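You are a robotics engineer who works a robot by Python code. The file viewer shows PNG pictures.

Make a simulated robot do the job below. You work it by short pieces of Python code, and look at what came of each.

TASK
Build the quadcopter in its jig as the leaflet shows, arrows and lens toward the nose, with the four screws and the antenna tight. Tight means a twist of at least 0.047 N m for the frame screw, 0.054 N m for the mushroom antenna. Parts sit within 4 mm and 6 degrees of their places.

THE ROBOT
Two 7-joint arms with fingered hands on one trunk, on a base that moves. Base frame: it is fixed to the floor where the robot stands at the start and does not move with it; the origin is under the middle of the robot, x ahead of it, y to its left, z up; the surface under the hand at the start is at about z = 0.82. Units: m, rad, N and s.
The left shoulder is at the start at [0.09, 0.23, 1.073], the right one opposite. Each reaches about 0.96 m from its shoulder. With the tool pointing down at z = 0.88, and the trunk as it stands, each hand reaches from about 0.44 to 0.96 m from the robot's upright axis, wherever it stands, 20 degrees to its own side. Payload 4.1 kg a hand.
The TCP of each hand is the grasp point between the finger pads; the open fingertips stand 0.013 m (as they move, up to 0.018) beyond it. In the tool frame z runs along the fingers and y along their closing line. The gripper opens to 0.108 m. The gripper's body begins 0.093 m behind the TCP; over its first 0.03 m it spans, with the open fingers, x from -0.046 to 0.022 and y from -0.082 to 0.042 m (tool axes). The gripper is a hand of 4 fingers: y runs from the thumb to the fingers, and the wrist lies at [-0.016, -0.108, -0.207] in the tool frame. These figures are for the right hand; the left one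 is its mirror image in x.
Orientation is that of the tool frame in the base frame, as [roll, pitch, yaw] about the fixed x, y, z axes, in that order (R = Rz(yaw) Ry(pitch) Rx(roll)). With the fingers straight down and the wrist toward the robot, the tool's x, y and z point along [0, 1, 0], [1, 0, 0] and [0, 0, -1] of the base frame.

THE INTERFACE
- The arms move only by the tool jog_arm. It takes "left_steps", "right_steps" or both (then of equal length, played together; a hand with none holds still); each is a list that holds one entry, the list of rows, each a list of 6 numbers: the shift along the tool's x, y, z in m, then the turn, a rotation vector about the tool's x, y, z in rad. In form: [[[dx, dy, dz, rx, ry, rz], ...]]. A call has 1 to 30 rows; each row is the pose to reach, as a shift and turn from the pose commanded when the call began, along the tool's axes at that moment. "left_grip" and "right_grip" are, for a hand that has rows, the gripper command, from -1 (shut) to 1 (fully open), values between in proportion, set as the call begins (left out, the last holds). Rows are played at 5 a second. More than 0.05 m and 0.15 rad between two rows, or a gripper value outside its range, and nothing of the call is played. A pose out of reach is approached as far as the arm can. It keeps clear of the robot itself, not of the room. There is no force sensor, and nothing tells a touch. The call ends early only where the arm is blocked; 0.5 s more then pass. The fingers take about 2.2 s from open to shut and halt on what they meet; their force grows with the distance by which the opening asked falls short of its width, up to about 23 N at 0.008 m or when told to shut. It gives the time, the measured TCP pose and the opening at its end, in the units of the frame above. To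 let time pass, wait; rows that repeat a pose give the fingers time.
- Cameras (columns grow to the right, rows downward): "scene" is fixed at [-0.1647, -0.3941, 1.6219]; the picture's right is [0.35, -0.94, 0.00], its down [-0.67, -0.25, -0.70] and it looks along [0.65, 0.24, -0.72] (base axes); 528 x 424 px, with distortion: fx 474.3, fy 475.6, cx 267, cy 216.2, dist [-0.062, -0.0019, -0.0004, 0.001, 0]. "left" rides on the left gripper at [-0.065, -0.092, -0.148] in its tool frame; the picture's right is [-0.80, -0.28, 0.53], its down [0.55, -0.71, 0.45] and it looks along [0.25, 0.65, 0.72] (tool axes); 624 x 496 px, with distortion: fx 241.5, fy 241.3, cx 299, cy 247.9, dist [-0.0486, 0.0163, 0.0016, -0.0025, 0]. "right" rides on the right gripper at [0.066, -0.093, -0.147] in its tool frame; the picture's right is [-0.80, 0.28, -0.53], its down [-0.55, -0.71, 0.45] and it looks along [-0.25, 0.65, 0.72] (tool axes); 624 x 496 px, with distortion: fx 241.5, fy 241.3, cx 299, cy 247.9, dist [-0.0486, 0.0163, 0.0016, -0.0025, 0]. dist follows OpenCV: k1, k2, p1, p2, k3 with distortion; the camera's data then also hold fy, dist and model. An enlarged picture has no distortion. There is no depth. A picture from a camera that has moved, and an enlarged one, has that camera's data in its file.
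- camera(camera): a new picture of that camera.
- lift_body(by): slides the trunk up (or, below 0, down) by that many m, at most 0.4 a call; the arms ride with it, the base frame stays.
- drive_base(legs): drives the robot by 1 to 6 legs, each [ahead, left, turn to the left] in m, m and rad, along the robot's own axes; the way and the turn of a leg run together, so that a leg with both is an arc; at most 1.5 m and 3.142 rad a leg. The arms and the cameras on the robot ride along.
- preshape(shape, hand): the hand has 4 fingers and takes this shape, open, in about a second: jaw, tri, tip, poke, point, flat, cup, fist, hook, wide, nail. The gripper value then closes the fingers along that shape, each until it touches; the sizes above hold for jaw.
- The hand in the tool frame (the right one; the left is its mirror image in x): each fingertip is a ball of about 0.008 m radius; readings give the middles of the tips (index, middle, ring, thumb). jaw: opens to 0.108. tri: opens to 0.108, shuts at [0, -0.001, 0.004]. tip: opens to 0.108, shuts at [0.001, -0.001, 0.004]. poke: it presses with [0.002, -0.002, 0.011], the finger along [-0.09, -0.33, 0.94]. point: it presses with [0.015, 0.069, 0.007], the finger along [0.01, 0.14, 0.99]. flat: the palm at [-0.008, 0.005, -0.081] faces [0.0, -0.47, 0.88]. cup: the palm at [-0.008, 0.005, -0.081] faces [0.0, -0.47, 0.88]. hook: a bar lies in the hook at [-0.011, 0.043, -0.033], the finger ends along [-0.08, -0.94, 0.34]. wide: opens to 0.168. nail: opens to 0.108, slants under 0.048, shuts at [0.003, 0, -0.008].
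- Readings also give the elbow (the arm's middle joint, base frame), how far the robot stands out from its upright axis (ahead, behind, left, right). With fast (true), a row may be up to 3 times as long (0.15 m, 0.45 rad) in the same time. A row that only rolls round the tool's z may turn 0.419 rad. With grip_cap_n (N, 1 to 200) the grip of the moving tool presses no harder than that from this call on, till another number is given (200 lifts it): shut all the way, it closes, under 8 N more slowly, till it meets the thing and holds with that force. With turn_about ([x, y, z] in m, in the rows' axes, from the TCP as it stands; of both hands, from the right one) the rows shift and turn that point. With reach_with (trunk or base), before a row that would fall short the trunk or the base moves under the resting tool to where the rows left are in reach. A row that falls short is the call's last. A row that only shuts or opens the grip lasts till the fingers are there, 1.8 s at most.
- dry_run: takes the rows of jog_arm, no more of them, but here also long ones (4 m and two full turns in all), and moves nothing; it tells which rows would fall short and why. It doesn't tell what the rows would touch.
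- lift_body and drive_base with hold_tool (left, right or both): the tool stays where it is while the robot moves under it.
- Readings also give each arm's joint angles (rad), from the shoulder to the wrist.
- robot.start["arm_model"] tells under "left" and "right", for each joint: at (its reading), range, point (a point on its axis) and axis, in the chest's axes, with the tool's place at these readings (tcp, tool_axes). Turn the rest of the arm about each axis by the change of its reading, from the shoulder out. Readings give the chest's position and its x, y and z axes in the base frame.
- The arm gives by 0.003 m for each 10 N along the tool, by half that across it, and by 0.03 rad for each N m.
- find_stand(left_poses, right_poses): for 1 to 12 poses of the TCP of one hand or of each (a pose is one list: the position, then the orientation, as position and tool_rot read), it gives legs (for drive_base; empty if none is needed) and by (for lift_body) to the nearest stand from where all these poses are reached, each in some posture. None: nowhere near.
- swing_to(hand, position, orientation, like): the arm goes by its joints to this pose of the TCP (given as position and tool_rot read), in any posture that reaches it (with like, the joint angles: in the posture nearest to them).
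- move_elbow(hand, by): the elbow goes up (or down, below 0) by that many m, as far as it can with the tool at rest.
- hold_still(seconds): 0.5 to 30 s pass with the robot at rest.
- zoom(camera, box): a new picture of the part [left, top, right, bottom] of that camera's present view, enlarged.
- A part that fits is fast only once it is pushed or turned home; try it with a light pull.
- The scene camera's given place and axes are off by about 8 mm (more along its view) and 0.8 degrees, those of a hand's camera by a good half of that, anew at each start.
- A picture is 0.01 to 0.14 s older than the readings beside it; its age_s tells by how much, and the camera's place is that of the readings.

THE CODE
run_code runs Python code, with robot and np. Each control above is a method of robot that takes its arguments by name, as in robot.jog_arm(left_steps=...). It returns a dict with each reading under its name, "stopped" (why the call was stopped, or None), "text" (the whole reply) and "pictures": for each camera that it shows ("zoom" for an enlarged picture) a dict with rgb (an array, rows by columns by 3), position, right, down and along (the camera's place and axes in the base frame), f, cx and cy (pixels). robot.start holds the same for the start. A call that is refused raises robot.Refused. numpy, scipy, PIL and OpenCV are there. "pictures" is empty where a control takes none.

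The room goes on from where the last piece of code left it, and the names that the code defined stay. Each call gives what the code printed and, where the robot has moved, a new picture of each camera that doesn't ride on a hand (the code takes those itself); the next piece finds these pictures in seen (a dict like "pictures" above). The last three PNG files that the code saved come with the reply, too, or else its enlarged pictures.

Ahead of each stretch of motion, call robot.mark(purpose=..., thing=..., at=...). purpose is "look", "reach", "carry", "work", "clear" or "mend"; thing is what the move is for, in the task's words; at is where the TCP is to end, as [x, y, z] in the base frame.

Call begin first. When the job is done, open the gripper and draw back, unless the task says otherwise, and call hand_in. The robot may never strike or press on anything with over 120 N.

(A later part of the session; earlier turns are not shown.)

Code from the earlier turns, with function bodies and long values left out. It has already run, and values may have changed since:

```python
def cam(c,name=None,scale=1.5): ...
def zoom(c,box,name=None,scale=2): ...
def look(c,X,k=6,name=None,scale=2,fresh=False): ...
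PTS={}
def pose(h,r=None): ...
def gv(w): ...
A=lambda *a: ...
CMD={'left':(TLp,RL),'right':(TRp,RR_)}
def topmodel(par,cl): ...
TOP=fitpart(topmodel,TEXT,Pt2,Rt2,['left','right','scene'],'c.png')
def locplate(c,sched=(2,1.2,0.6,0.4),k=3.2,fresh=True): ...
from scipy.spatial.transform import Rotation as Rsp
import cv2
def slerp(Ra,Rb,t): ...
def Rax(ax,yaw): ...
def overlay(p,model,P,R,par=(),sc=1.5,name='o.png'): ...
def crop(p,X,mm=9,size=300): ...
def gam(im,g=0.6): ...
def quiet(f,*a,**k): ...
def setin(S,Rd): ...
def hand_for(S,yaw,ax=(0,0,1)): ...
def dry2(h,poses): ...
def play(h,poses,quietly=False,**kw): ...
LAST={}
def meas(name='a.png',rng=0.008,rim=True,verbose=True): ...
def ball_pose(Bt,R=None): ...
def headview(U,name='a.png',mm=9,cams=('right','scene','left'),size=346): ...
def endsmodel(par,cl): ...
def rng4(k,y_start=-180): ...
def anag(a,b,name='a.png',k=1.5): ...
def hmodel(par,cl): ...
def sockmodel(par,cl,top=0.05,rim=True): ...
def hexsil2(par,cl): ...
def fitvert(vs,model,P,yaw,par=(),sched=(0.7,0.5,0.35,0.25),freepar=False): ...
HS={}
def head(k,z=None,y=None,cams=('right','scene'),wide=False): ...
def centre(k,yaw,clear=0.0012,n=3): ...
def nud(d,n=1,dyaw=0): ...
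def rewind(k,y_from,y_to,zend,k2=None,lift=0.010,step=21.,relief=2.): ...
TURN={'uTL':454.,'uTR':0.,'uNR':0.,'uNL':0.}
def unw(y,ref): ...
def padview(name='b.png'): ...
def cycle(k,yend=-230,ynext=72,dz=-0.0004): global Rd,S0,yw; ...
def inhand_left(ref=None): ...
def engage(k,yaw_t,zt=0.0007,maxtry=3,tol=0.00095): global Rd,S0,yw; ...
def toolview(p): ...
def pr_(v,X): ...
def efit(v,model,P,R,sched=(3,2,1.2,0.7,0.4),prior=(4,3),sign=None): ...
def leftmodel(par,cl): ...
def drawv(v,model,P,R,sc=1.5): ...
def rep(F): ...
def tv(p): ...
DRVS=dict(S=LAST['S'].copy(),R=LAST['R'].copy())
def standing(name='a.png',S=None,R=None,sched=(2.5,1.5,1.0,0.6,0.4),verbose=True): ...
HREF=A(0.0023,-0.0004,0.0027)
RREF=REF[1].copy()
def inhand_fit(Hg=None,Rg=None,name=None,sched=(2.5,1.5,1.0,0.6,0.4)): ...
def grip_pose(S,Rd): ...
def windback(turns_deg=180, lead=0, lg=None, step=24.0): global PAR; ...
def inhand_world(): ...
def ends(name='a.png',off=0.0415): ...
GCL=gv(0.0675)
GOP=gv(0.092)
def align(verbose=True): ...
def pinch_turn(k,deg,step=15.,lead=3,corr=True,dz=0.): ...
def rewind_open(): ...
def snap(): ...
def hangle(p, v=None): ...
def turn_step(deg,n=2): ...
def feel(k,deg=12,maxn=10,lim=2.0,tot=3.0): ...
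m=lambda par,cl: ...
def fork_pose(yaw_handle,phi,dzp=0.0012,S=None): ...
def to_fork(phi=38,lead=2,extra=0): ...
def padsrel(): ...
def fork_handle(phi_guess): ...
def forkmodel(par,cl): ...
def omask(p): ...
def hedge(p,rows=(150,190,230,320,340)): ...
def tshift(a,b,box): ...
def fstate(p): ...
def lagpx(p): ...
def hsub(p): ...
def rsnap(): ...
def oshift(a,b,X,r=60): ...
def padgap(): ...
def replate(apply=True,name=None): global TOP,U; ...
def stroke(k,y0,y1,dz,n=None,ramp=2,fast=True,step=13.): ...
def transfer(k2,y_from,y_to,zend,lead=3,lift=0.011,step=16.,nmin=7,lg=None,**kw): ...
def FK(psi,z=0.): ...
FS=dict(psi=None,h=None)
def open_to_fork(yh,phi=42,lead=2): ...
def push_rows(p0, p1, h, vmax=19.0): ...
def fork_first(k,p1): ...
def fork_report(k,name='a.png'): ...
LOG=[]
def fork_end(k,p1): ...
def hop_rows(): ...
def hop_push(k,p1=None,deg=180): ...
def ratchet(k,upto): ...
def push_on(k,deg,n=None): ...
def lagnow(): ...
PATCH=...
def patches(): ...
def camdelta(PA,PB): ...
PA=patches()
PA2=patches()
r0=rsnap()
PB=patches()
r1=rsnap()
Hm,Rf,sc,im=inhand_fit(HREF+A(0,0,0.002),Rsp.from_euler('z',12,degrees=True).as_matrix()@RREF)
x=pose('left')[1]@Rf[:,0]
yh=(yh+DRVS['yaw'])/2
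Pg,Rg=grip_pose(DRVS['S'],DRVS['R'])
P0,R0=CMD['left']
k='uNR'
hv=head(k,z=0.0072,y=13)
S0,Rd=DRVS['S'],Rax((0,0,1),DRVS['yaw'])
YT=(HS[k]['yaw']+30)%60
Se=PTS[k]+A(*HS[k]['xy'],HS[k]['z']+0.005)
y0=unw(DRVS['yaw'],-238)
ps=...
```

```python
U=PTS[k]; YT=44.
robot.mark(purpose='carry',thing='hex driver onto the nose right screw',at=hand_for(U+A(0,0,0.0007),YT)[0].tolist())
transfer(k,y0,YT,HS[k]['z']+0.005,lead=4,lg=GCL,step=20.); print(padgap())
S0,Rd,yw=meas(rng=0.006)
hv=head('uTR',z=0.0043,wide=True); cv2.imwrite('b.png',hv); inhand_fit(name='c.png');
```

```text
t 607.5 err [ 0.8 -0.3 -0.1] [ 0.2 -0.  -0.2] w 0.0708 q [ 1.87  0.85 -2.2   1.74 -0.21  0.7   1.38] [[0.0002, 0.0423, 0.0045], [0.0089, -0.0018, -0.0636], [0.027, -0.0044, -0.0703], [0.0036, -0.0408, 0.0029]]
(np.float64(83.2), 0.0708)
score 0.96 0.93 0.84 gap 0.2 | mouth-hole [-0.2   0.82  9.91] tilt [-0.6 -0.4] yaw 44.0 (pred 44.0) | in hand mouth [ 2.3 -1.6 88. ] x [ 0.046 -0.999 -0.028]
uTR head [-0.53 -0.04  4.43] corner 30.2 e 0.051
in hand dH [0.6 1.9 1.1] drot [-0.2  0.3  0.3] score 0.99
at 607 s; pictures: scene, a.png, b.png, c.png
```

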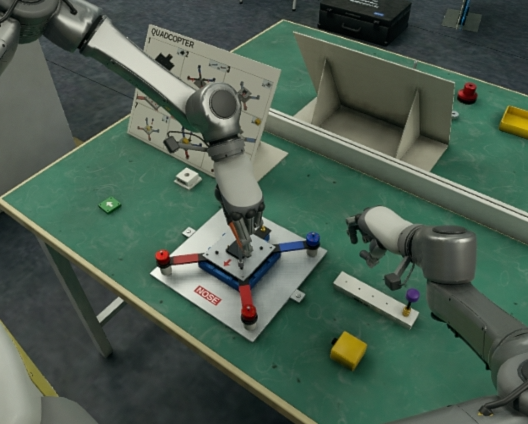

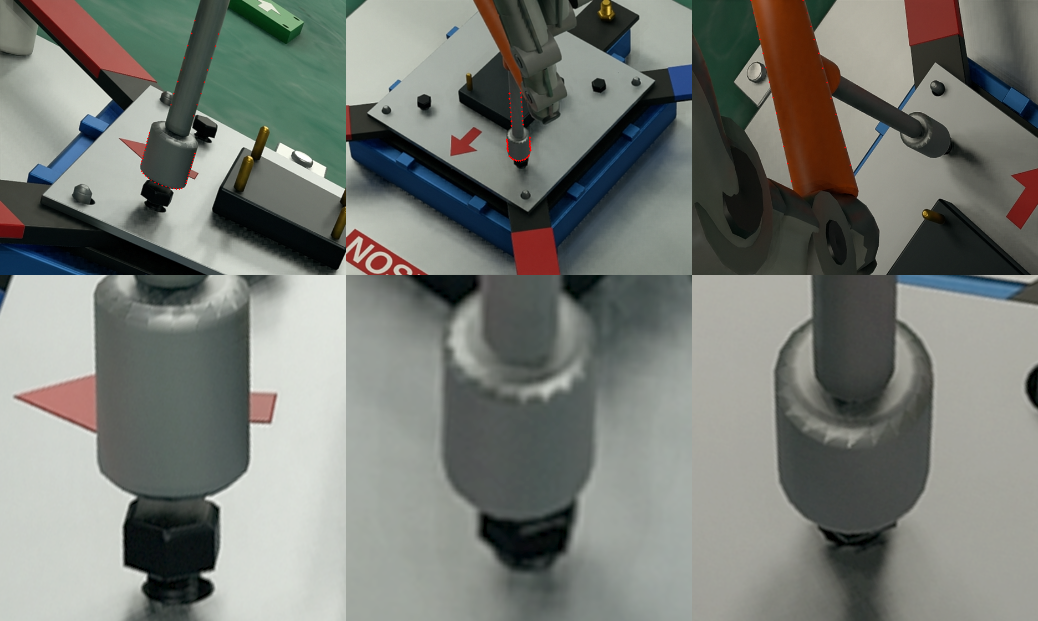

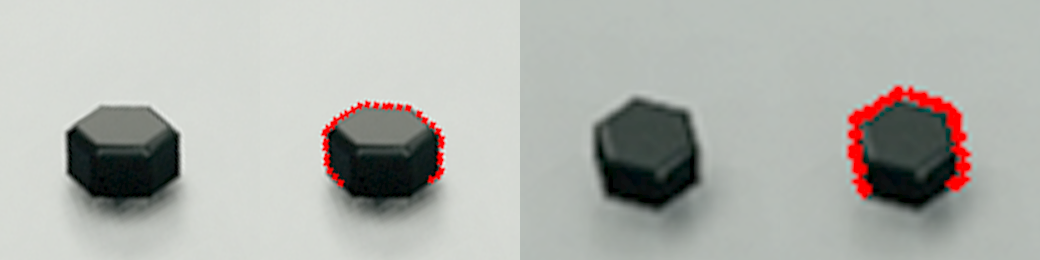

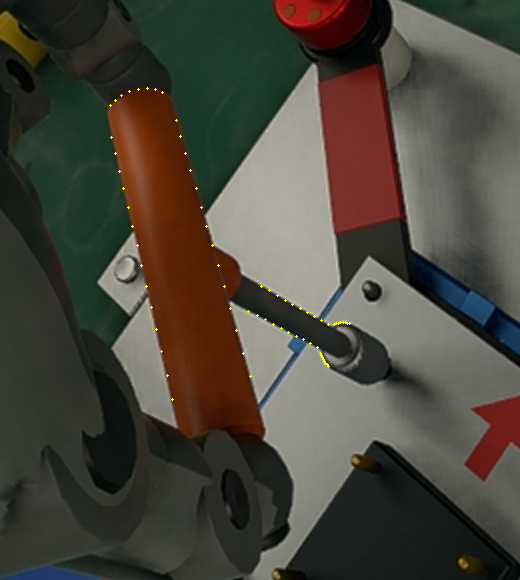

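```python
ok=engage(k,YT)
if ok:
    robot.mark(purpose='work',thing='frame screw, nose right: screw it in with the hex driver',at=CMD['left'][0].tolist())
    dz=min(0,U[2]+0.0005-S0[2]); y0=unw(yw,44); stroke(k,y0,-221.5,dz,step=16.); TURN[k]+=y0+221.5-3
    S0,Rd,yw=meas(rng=0.005); inhand_fit(name='b.png'); print(padgap())
```

```text
t 609.0 err [ 1.  -0.3  1.2] [ 0.3 -0.  -0.3] w 0.0702 q [ 1.85  0.84 -2.2   1.73 -0.21  0.69  1.37] [[-0.0007, 0.0419, 0.004], [0.009, -0.002, -0.0634], [0.0264, -0.0049, -0.0696], [0.0044, -0.0424, 0.003]]
score 0.98 0.96 0.84 gap 1.3 | mouth-hole [-1.64 -0.56  1.85] tilt [-0.6 -1.4] yaw 44.0 (pred 44.0) | in hand mouth [ 1.8 -0.  88.1] x [ 0.046 -0.998 -0.037]
NOT engaged
at 609 s; pictures: scene, a.png
```

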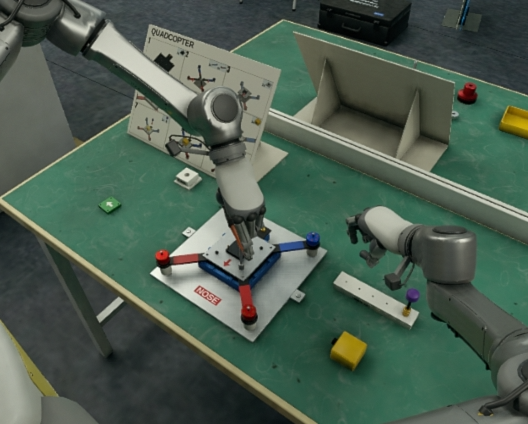

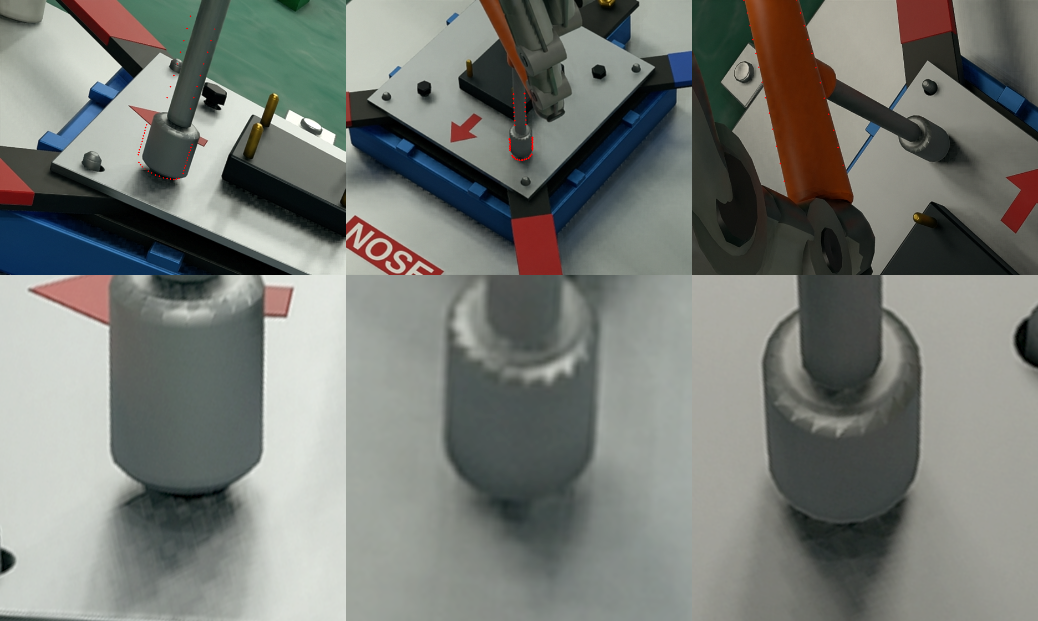

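```python
replate(False,name='b.png'); cam('right'); locplate('right'); v=look('right',TOP[0],3.2); overlay(v,topmodel,TOP[0],TOP[1],sc=1.6,name='c.png')
ims=[]
for c in ('right','scene','left'):
    if c=='left': cam(c)
    r=[]
    for sx,sy in ((1,-1),(1,1),(-1,1),(-1,-1)):
        X=TOP[0]+TOP[1]@A(0.0466*sx,0.0466*sy,0); r.append(gam(crop(look(c,X,6),X,7,250),0.8))
    ims.append(np.hstack(r))
cv2.imwrite('a.png',np.vstack(ims))
```

```text
fit: [('scene', 256, 0.1)] P [ 0.4062 - shift [ 0.01 -0.04  0.  ] turn 0.03
right fit: [('right', 290, 0.13)] P [ 0.40 [ 0.5 -2.5 -0.2 -1.6  0.2 -4.7]
at 609 s; pictures: b.png, c.png, a.png
```

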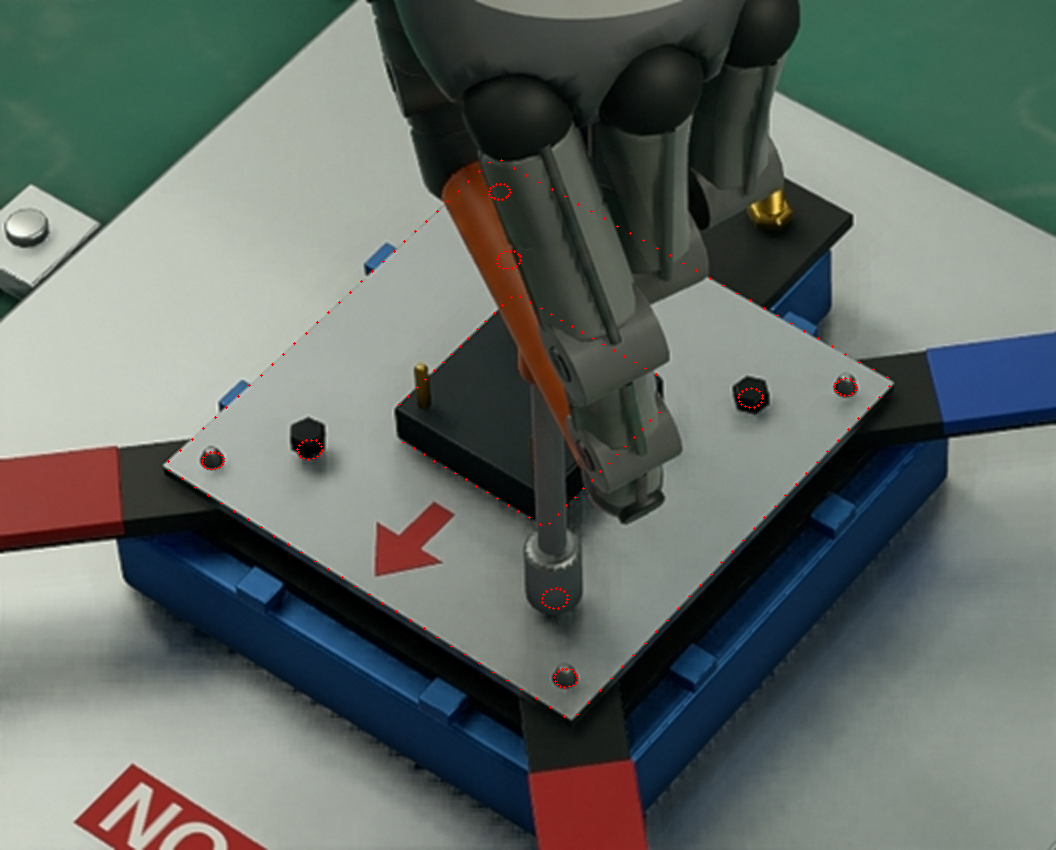

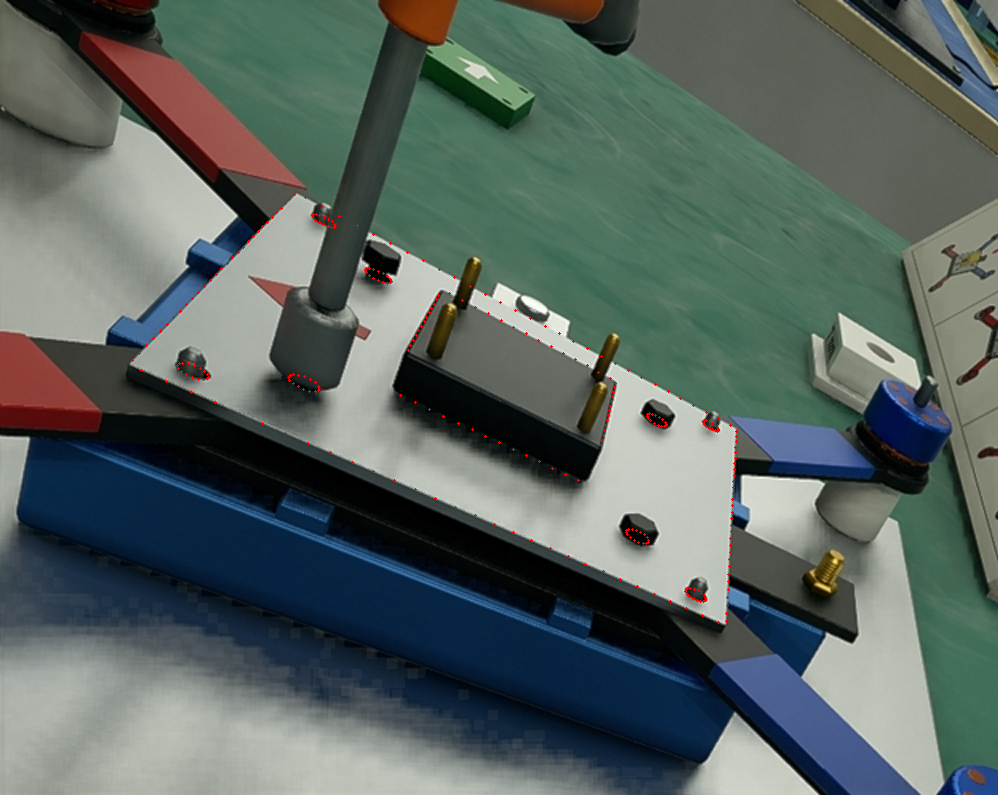

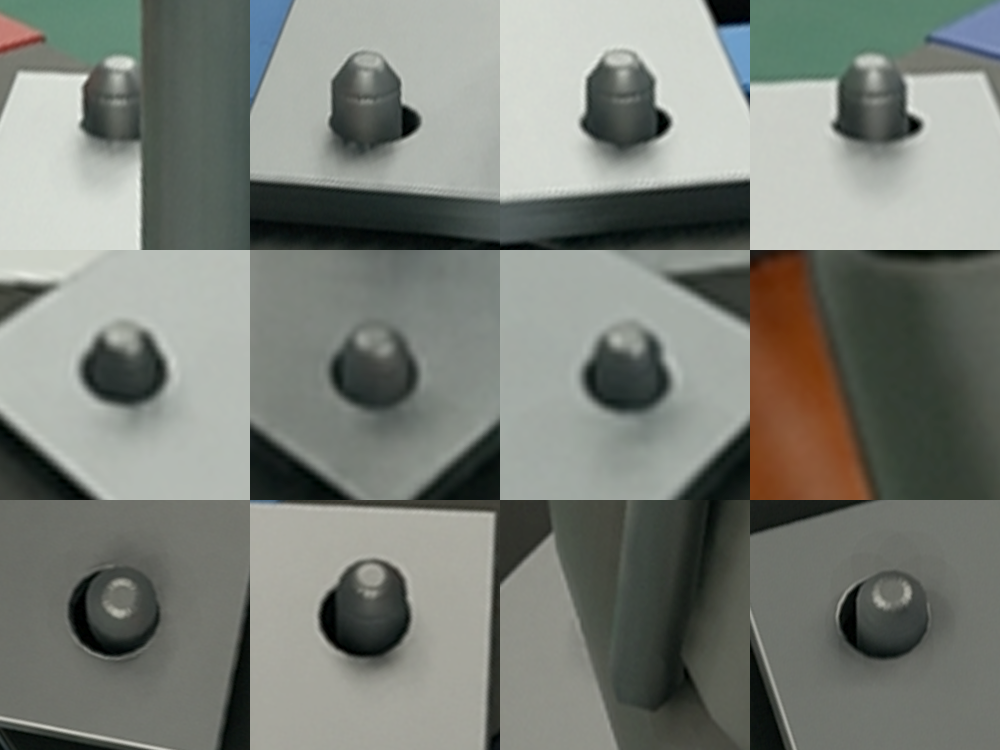

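```python
setin(U+A(-0.0003,0,0.0015),Rax((0,0,1),44)); S0,Rd,yw=meas(rng=0.002)
if LAST['gap']<0.0005 and np.hypot(*(S0-U)[:2])<0.001 and S0[2]-U[2]<0.0026:
    setin(S0,Rd)
    robot.mark(purpose='work',thing='frame screw, nose right: screw it in with the hex driver',at=CMD['left'][0].tolist())
    dz=min(0,U[2]+0.0006-S0[2]); y0=unw(yw,44); stroke(k,y0,-221.5,dz,step=16.); TURN[k]+=y0+221.5-3
    S0,Rd,yw=meas(rng=0.005); inhand_fit(name='b.png'); print(padgap())
```

```text
score 0.96 0.88 0.84 gap 0.2 | mouth-hole [-0.5  -0.02  2.28] tilt [-0.3 -1.6] yaw 44.0 (pred 44.0) | in hand mouth [ 2.2 -1.2 87.7] x [ 0.046 -0.998 -0.036]
 t 613.3 err [ 1.1 -1.2  0.1] [ 0.   0.7 -0.1] w 0.0692 q [ 2.14  0.66 -2.13  2.12 -2.25  0.75 -1.19] [[0.0005, 0.0418, 0.004], [0.0091, -0.0035, -0.0589], [0.0275, -0.0067, -0.0667], [0.0035, -0.0411, 0.0026]]
score 0.96 0.98 0.82 gap 0.0 | mouth-hole [-0.49 -0.08  0.95] tilt [-0.7 -0.6] yaw 139.0 (pred 138.5) | in hand mouth [ 1.9 -4.  86.2] x [ 0.035 -0.999 -0.039]
in hand dH [-0.6 -1.2 -1.9] drot [-0.3  0.3  0.9] score 0.97
(np.float64(83.0), 0.0692)
at 613 s; pictures: scene, a.png, b.png
```

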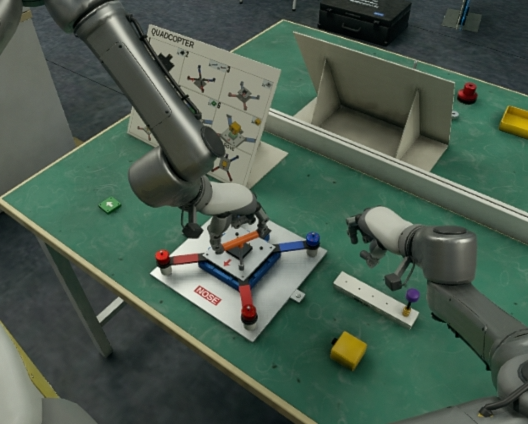

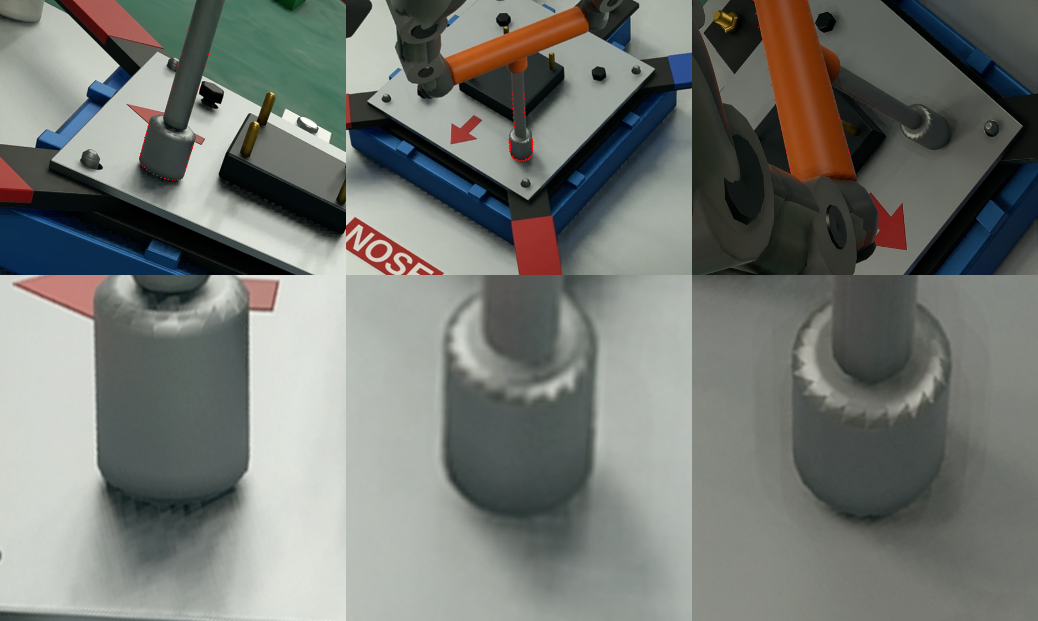

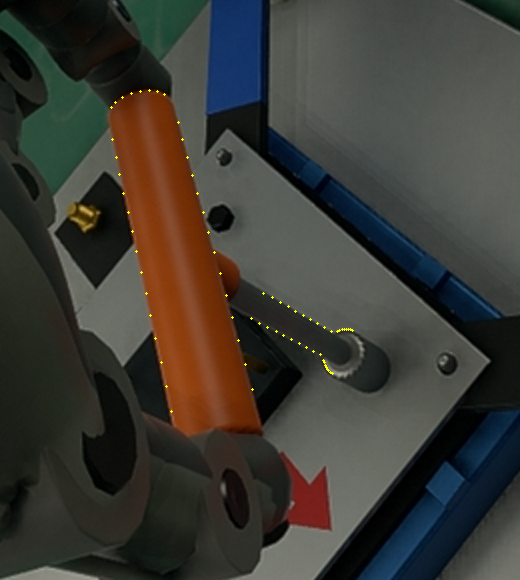

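```python
U=PTS[k]+A(-0.0005,0,0)
open_to_fork(-221.5); S,R,y=standing('b.png'); padsrel()
if np.degrees(np.hypot(*R[:2,2]))<2.5 and abs(unw(y,-41.5)+41.5)<6:
    fork_first(k,-198); z=fork_report(k); standing('b.png'); padsrel(); anag(LOG[0][3],z)
```

```text
t 617.6 err [ 2.  -0.5 -0.8] [ 0.4 -0.5 -0.2] w 0.0899 q [ 1.82  0.64 -2.13  1.42 -0.38  1.25  0.92] [[-0.0006, 0.0525, 0.0038], [0.0091, -0.0041, -0.0516], [0.027, -0.0067, -0.0601], [0.006, -0.0523, 0.0031]]
 fit: [('right', 94, 0.08), ('scene', 80, 0.11)] P | mouth [-0.  -0.2  0.6] tilt [-0.2  0.4] yaw -42.0
pads [-37.5 -35.4   0.1] [41.3 33.9 -0.9]
 t 622.5 err [ 0.1 -0.8  0.6] [-0.2  0.6  0.3] w 0.046 q [ 2.13  0.59 -2.08  2.05 -2.02  0.98 -1.  ] [[0.0, 0.0303, 0.0039], [0.0091, -0.0041, -0.0516], [0.027, -0.0067, -0.0601], [0.0031, -0.0317, 0.0037]]
turn 444 edges [298.9 269. ] lag 29.9 (0, 2, 0.93) (3, 1, 0.58) (np.float64(62.1), 0.046)
 fit: [('right', 86, 0.06), ('scene', 88, 0.09)] P | mouth [ 0.  -0.2  0.7] tilt [-1. -1.] yaw 134.1
pads [-27.4 -14.8   0.9] [27.9 13.4  0.5]
at 623 s; pictures: scene, b.png, a.png
```

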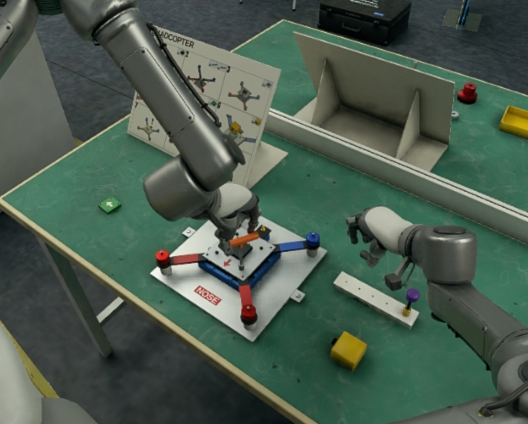

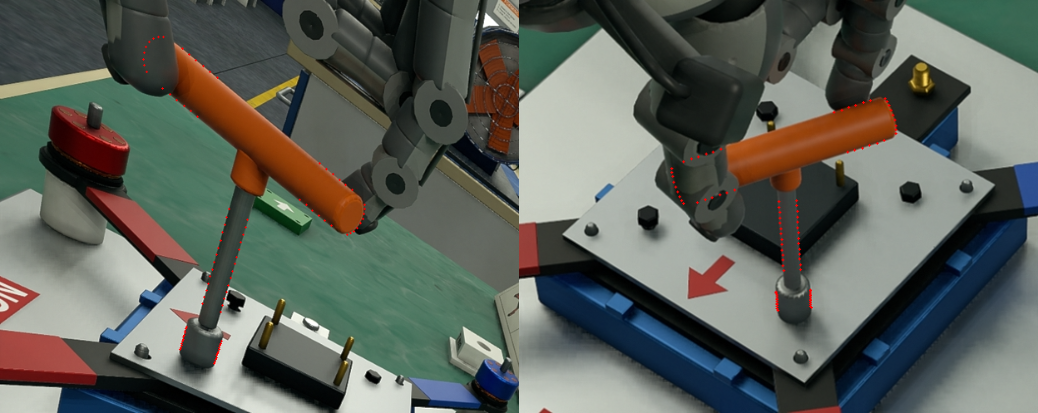

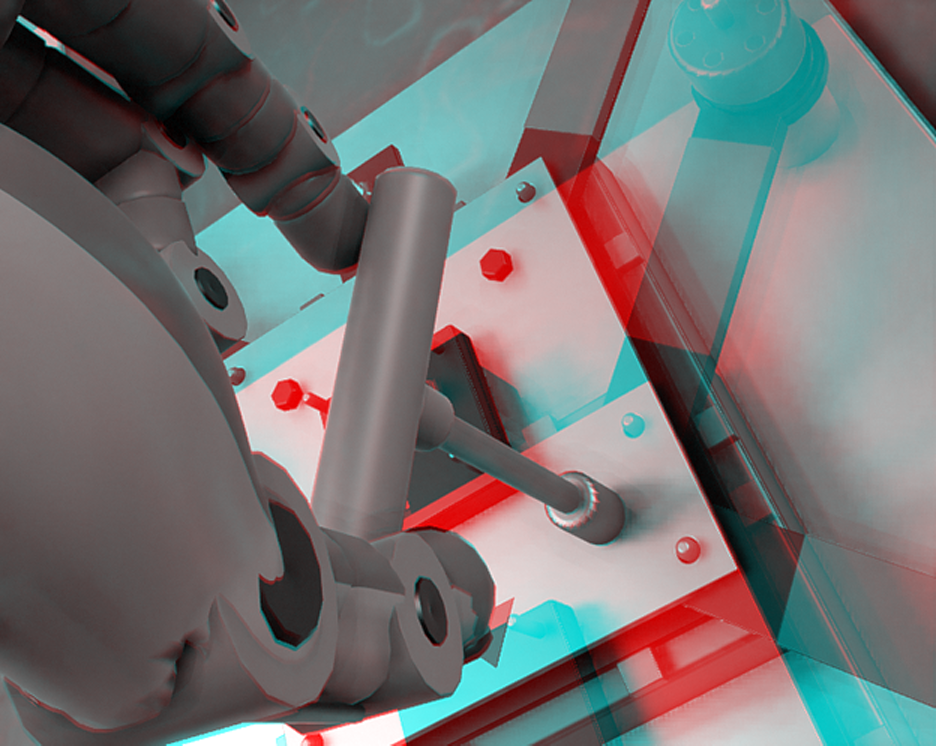

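```python
def ratchet(k,upto,base):
    while TURN[k]+180<=upto:
        hop_push(k); z=fork_report(k); hs=LOG[-1][2]
        S,R,y=standing('b.png',verbose=False); tl=np.degrees(np.hypot(*R[:2,2]))
        if not(base-3.5<hs[0]-hs[1]<base+4) or abs(hs[0]-297)>6 or S[2]-U[2]>0.0016 or tl>3: print('CHECK',(S-U)*1000,tl); return False
    return True
if ratchet(k,1400,29.9):
    hop_push(k); z=fork_report(k); standing('b.png'); anag(LOG[-2][3],z)
```

```text
t 628.6 turn 624 edges [299.4 269.3] lag 30.1 (0, 2, 0.93) (2, 0, 0.58) (np.float64(62.1), 0.046)
t 634.1 turn 804 edges [299.1 269.7] lag 29.4 (0, 2, 0.93) (3, 1, 0.57) (np.float64(62.1), 0.046)
t 639.5 turn 984 edges [298.5 268.3] lag 30.2 (0, 2, 0.93) (2, 0, 0.58) (np.float64(62.1), 0.046)
t 645.4 turn 1164 edges [299.9 270.7] lag 29.2 (0, 2, 0.93) (3, 1, 0.59) (np.float64(62.1), 0.046)
t 650.8 turn 1344 edges [299.5 269.4] lag 30.2 (0, 2, 0.93) (2, 0, 0.58) (np.float64(62.1), 0.046)
t 657.0 turn 1524 edges [298.9 269.2] lag 29.7 (0, 2, 0.93) (2, 0, 0.59) (np.float64(62.1), 0.046)
 fit: [('right', 86, 0.06), ('scene', 89, 0.1)] P  | mouth [-0.  -0.2  0.6] tilt [-0.4 -0.8] yaw 134.1
at 657 s; pictures: scene, b.png, a.png
```

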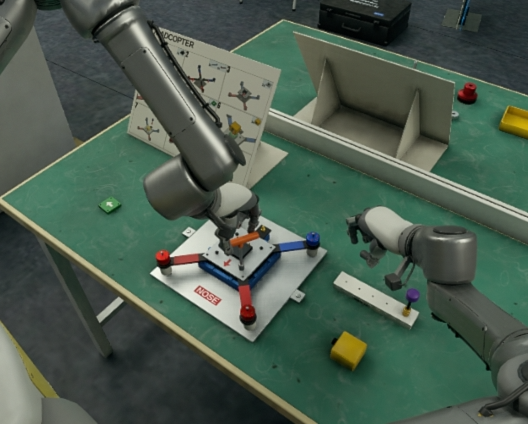

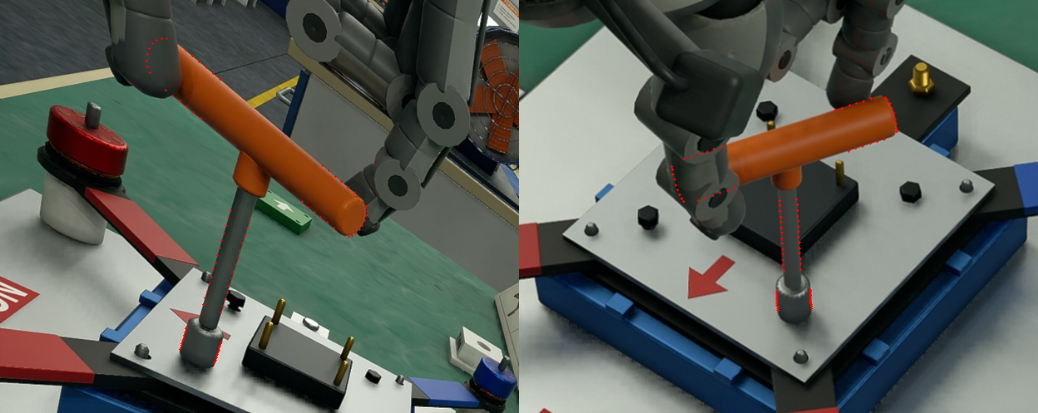

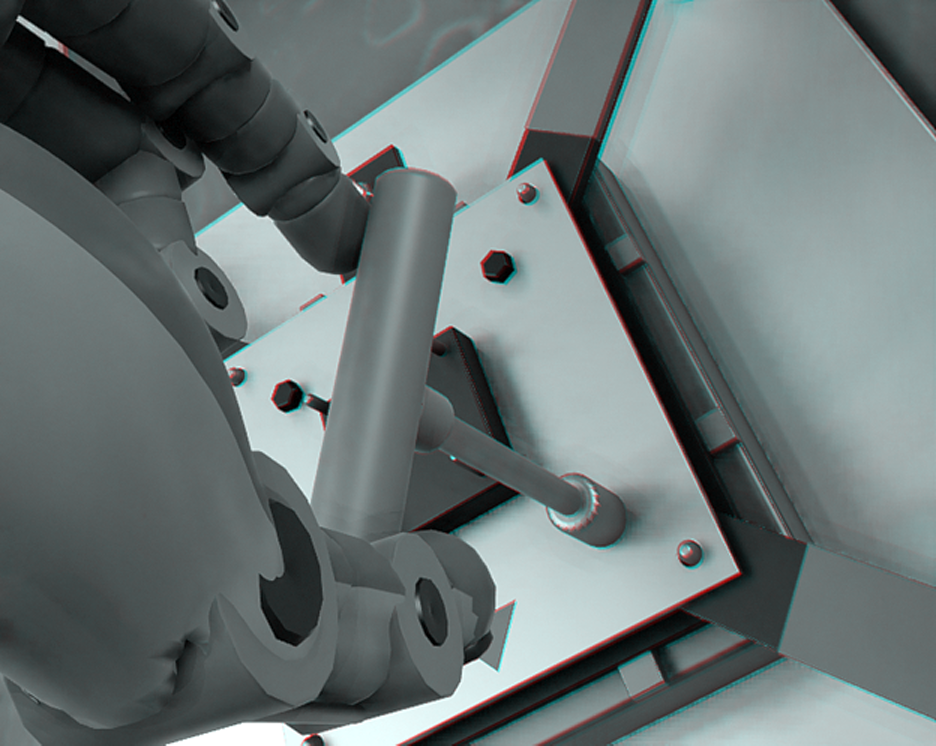

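```python
hop_push(k,deg=70); z=fork_report(k)
while FS['psi']>-200 and lagnow()>29.9-8.5:
    push_on(k,30); z=fork_report(k)
standing('b.png'); anag(LOG[0][3],z); cam('left','c.png',1.2);
```

```text
t 661.2 turn 1594 edges [291.4 271.9] lag 19.5 (1, 6, 0.87) (0, 2, 0.79) (np.float64(63.4), 0.0476)
 fit: [('right', 82, 0.09), ('scene', 88, 0.15)] P | mouth [ 0.  -0.2  0.2] tilt [-0.1  0.6] yaw -112.4
at 661 s; pictures: scene, b.png, a.png, c.png
```

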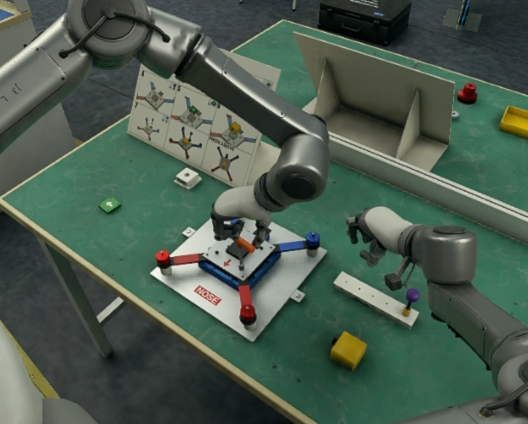

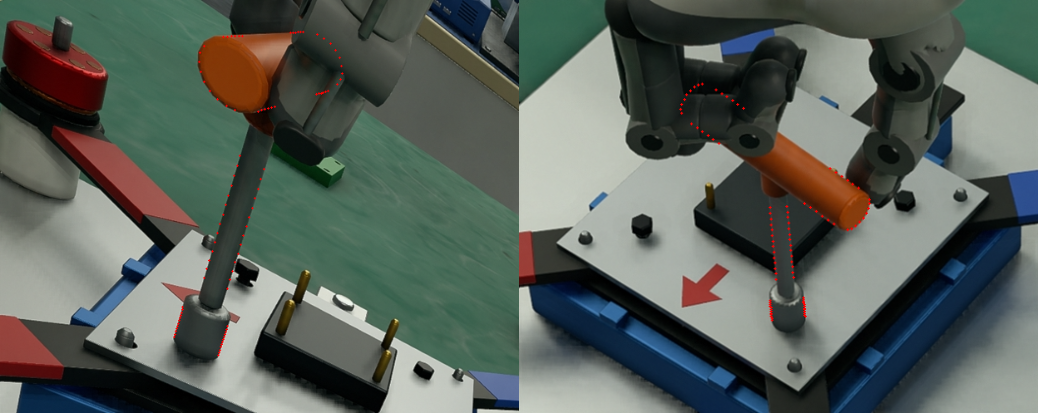

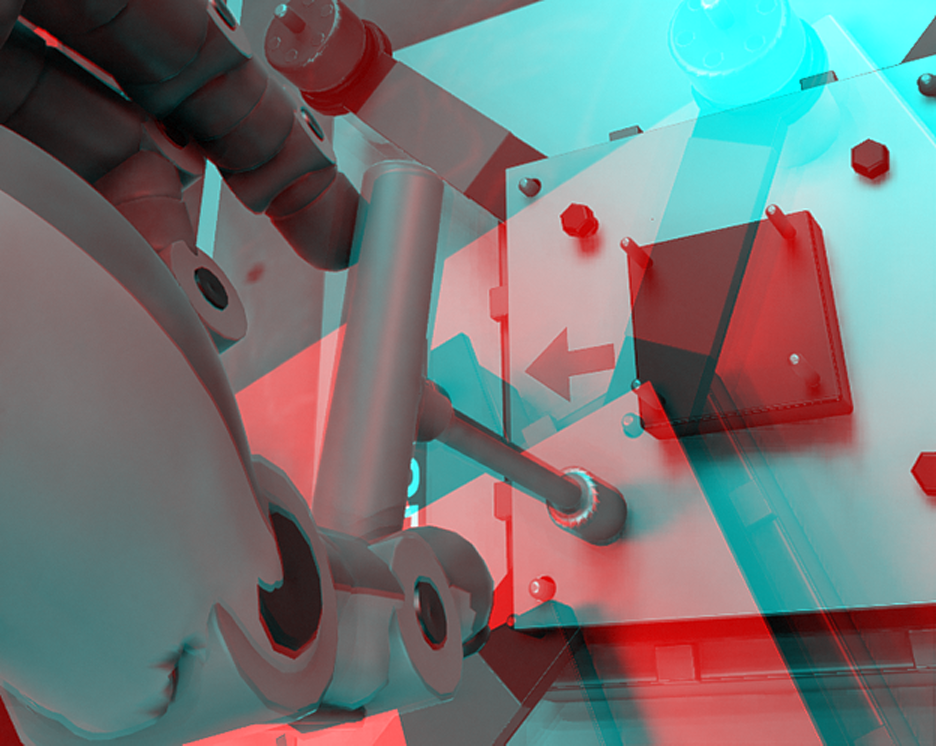

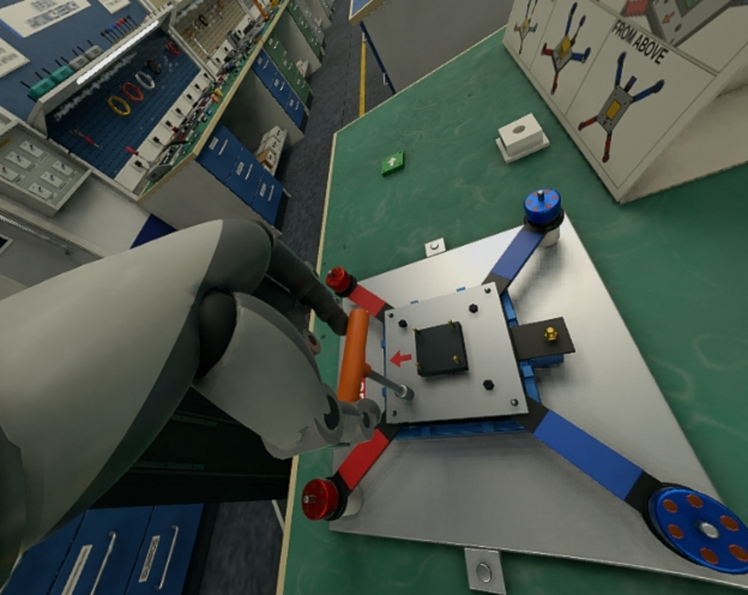

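```python
PATCH=[((100,85),1.8),((230,50),2.2),((42,150),1.8),((210,140),1.8),((328,135),None),((436,113),None),((510,85),None),((404,462),None),((362,205),None),((60,450),1.0)]
PA=patches()
robot.mark(purpose='reach',thing='hex driver: take it by the handle ends',at=CMD['left'][0].tolist())
play('left',[CMD['left']]*4,left_grip=GOP); PB=patches(); x=camdelta(PA,PB); print('twist about',round(-x[5]/0.03,3)); standing('b.png'); print(FS)
```

```text
t 662.9 err [ 1.4 -1.2  0.5] [-0.4 -0.1 -0.3] w 0.0883 q [ 1.98  0.37 -2.12  1.38 -0.96  1.59 -0.1 ] [[-0.0003, 0.0529, 0.004], [0.0091, -0.0041, -0.0516], [0.027, -0.0067, -0.0601], [0.0061, -0.0538, 0.0027]]
(100, 85) [-2.41  2.42] 0.978 1.8 1827
(230, 50) [-1.43  5.26] 0.973 2.2 1791
(42, 150) [-4.85  1.06] 0.998 1.8 1854
(210, 140) [-2.51  3.58] 0.999 1.8 1842
(328, 135) [-2.4   4.72] 0.904 0.55 1849
(436, 113) [-6.25  7.07] 0.984 0.47 1786
(510, 85) [-8.66  8.86] 0.994 0.47 1804
(404, 462) [-3.24 -0.59] 0.99 0.28 1810
(362, 205) [-3.14  3.18] 0.994 0.37 1891
(60, 450) [-10.7    7.18] 0.987 1.0 1861
shift mm [-0.31 -0.49  0.25] turn deg [ 0.058 -0.144 -0.094] res px 0.27
twist about 0.055
 fit: [('right', 85, 0.07), ('scene', 90, 0.12)] P | mouth [-0.1 -0.3  0.5] tilt [-0.2  0. ] yaw -108.8
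{'psi': -88, 'h': -113}
at 663 s; pictures: scene, b.png
```

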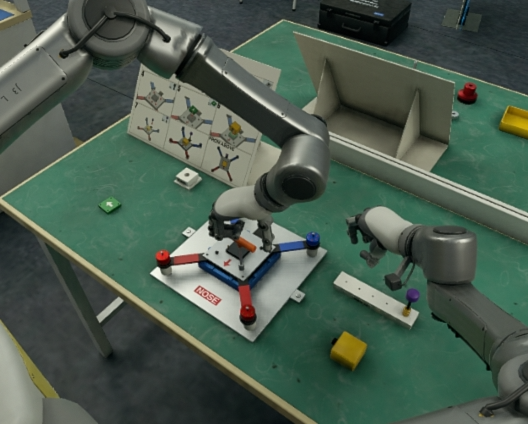

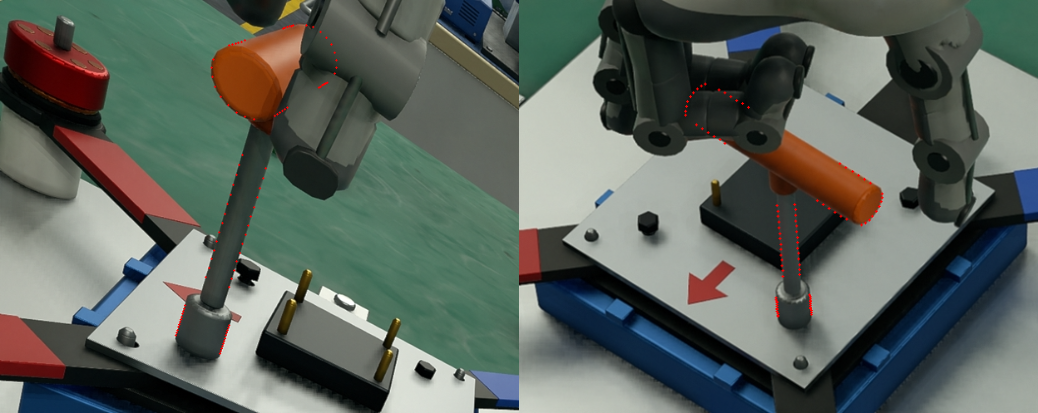

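```python
robot.mark(purpose='work',thing='frame screw, nose right: tighten with the hex driver',at=FK(-170)[0].tolist())
ps=[FK(p) for p in (-82,-77,-76,-77,-82,-90,-101,-114,-128,-142,-155,-165,-170)]
play('left',ps,left_grip=gv(0.047),fast=True); fork_end(k,-170); z=fork_report(k)
while FS['psi']>-205 and lagnow()>12:
    push_on(k,25); z=fork_report(k)
standing('b.png'); anag(LOG[8][3],z); cam('left','c.png',1.2);
```

```text
t 666.0 err [ 0.6 -0.3  1.7] [-0.3  0.4 -0.4] w 0.0454 q [ 2.14  0.47 -2.08  1.9  -1.71  1.17 -0.75] [[0.0016, 0.0321, 0.0045], [0.0088, -0.004, -0.0537], [0.0268, -0.0069, -0.0624], [0.0018, -0.0281, 0.0031]]
turn 1676 edges [286.5 274.1] lag 12.4 (-2, -13, 0.97) (-5, 1, 0.84) (np.float64(60.2), 0.0454)
t 667.1 turn 1701 edges [283.4 273.6] lag 9.8 (-2, -13, 0.94) (-7, -3, 0.66) (np.float64(60.3), 0.0463)
 fit: [('right', 87, 0.06), ('scene', 90, 0.14)] P | mouth [ 0.  -0.1  0.5] tilt [-0.2  0.1] yaw 144.6
at 667 s; pictures: scene, b.png, a.png, c.png
```

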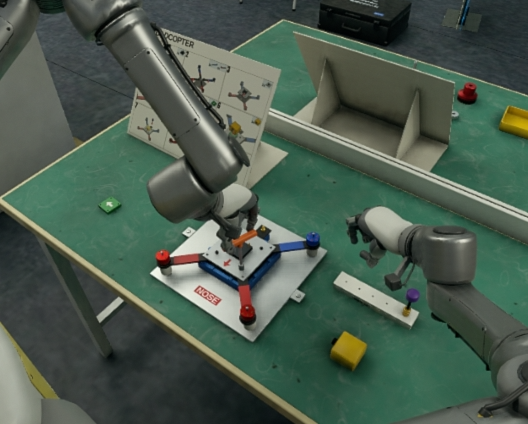

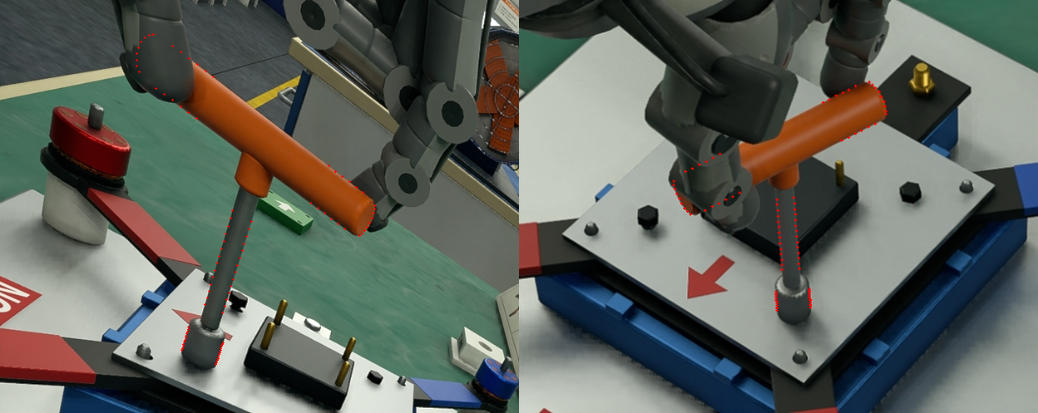

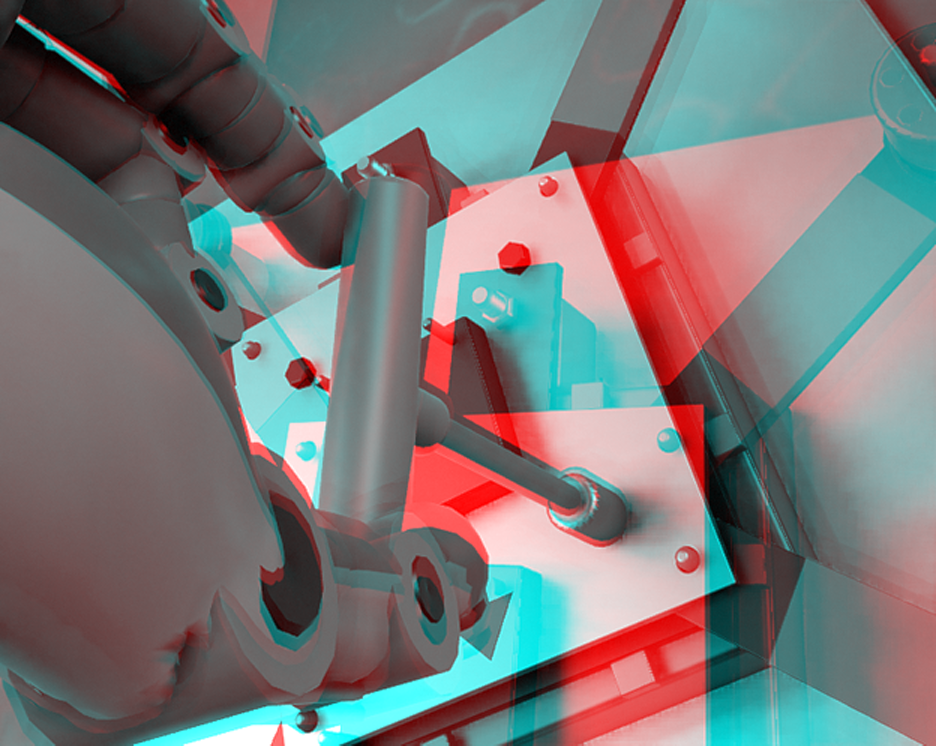

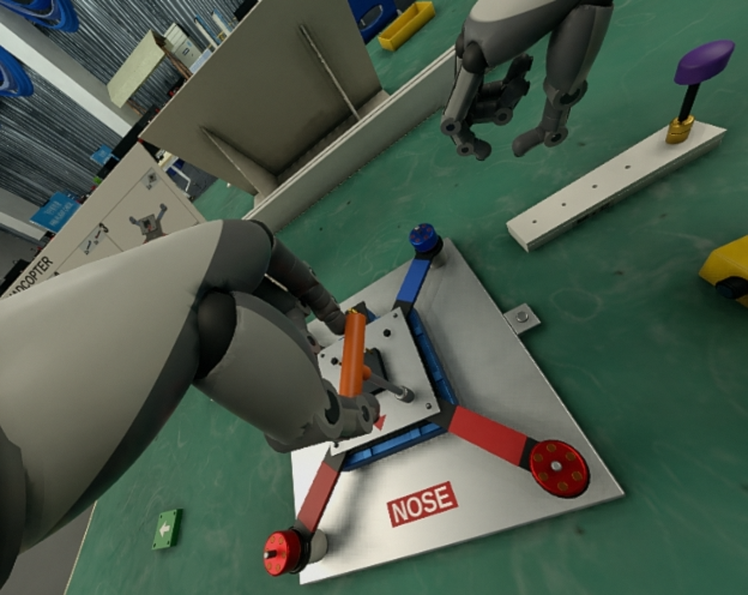

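```python
PATCH=[((110,70),3.0),((45,180),3.0),((330,32),1.2),((275,70),0.8),((440,195),None),((565,105),None),((352,420),None),((140,442),None),((435,266),None),((120,185),0.7)]
PA=patches()
robot.mark(purpose='reach',thing='hex driver: take it by the handle ends',at=CMD['left'][0].tolist())
play('left',[CMD['left']]*4,left_grip=GOP); PB=patches(); x=camdelta(PA,PB); print('twist about',round(-x[5]/0.03,3))
replate(); U=PTS['uNR']; standing(name=None); standing('b.png')
Hm,Rf,sc,im=inhand_fit(HREF+A(0,0,0.002),Rsp.from_euler('z',14,degrees=True).as_matrix()@RREF); x=pose('left')[1]@Rf[:,0]; yh=np.degrees(np.arctan2(x[1],x[0])); print(yh,DRVS['yaw'],FS)
hv=head('uNL',z=0.0073,y=22); cv2.imwrite('a.png',hv)
```

```text
t 668.6 err [ 2.2 -1.8 -0.8] [-0.1  0.4 -0.2] w 0.0929 q [ 2.15  0.56 -2.1   2.03 -1.98  0.98 -0.95] [[-0.0002, 0.055, 0.0037], [0.0089, -0.005, -0.0508], [0.0262, -0.0065, -0.0596], [0.0059, -0.0543, 0.003]]
(110, 70) [-7.93 -3.72] 0.874 3.0 1822
(45, 180) [-24.99  13.42] 0.931 3.0 1858
(330, 32) [-17.17   9.48] 0.971 1.2 1775
(275, 70) [-13.67   5.29] 0.978 0.8 1808
(440, 195) [-5.47 -4.03] 0.982 0.35 1814
(565, 105) [-12.22  -7.68] 0.996 0.43 1839
(352, 420) [ 5.96 13.6 ] 0.857 0.29 1812
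(140, 442) [-15.57  29.85] 0.992 0.55 1846
(435, 266) [ 0.39 -2.18] 0.975 0.3 1837
(120, 185) [-20.43   7.31] 0.89 0.7 1829
shift mm [ 1.3   1.23 -1.54] turn deg [-0.128  0.076 -0.407] res px 3.83
twist about 0.237
 fit: [('scene', 264, 0.12)] P [ 0.4061  shift [-0.05 -0.05  0.  ] turn 0.01
 fit: [('right', 94, 0.05), ('scene', 87, 0.16)] P | mouth [-0.5 -0.1  0.4] tilt [-0.1  0.1] yaw 150.2
 fit: [('right', 94, 0.05), ('scene', 88, 0.14)] P | mouth [-0.5 -0.1  0.4] tilt [-0.2 -0.1] yaw 150.7
in hand dH [ 0.  -1.8 -0.3] drot [-0.8 -0.3 15. ] score 0.98
150.1870687235981 150.7483222257578 {'psi': -195, 'h': -220}
uNL head [-0.45 -0.21  6.99] corner 17.9 e 0.048
at 669 s; pictures: scene, b.png, a.png
```

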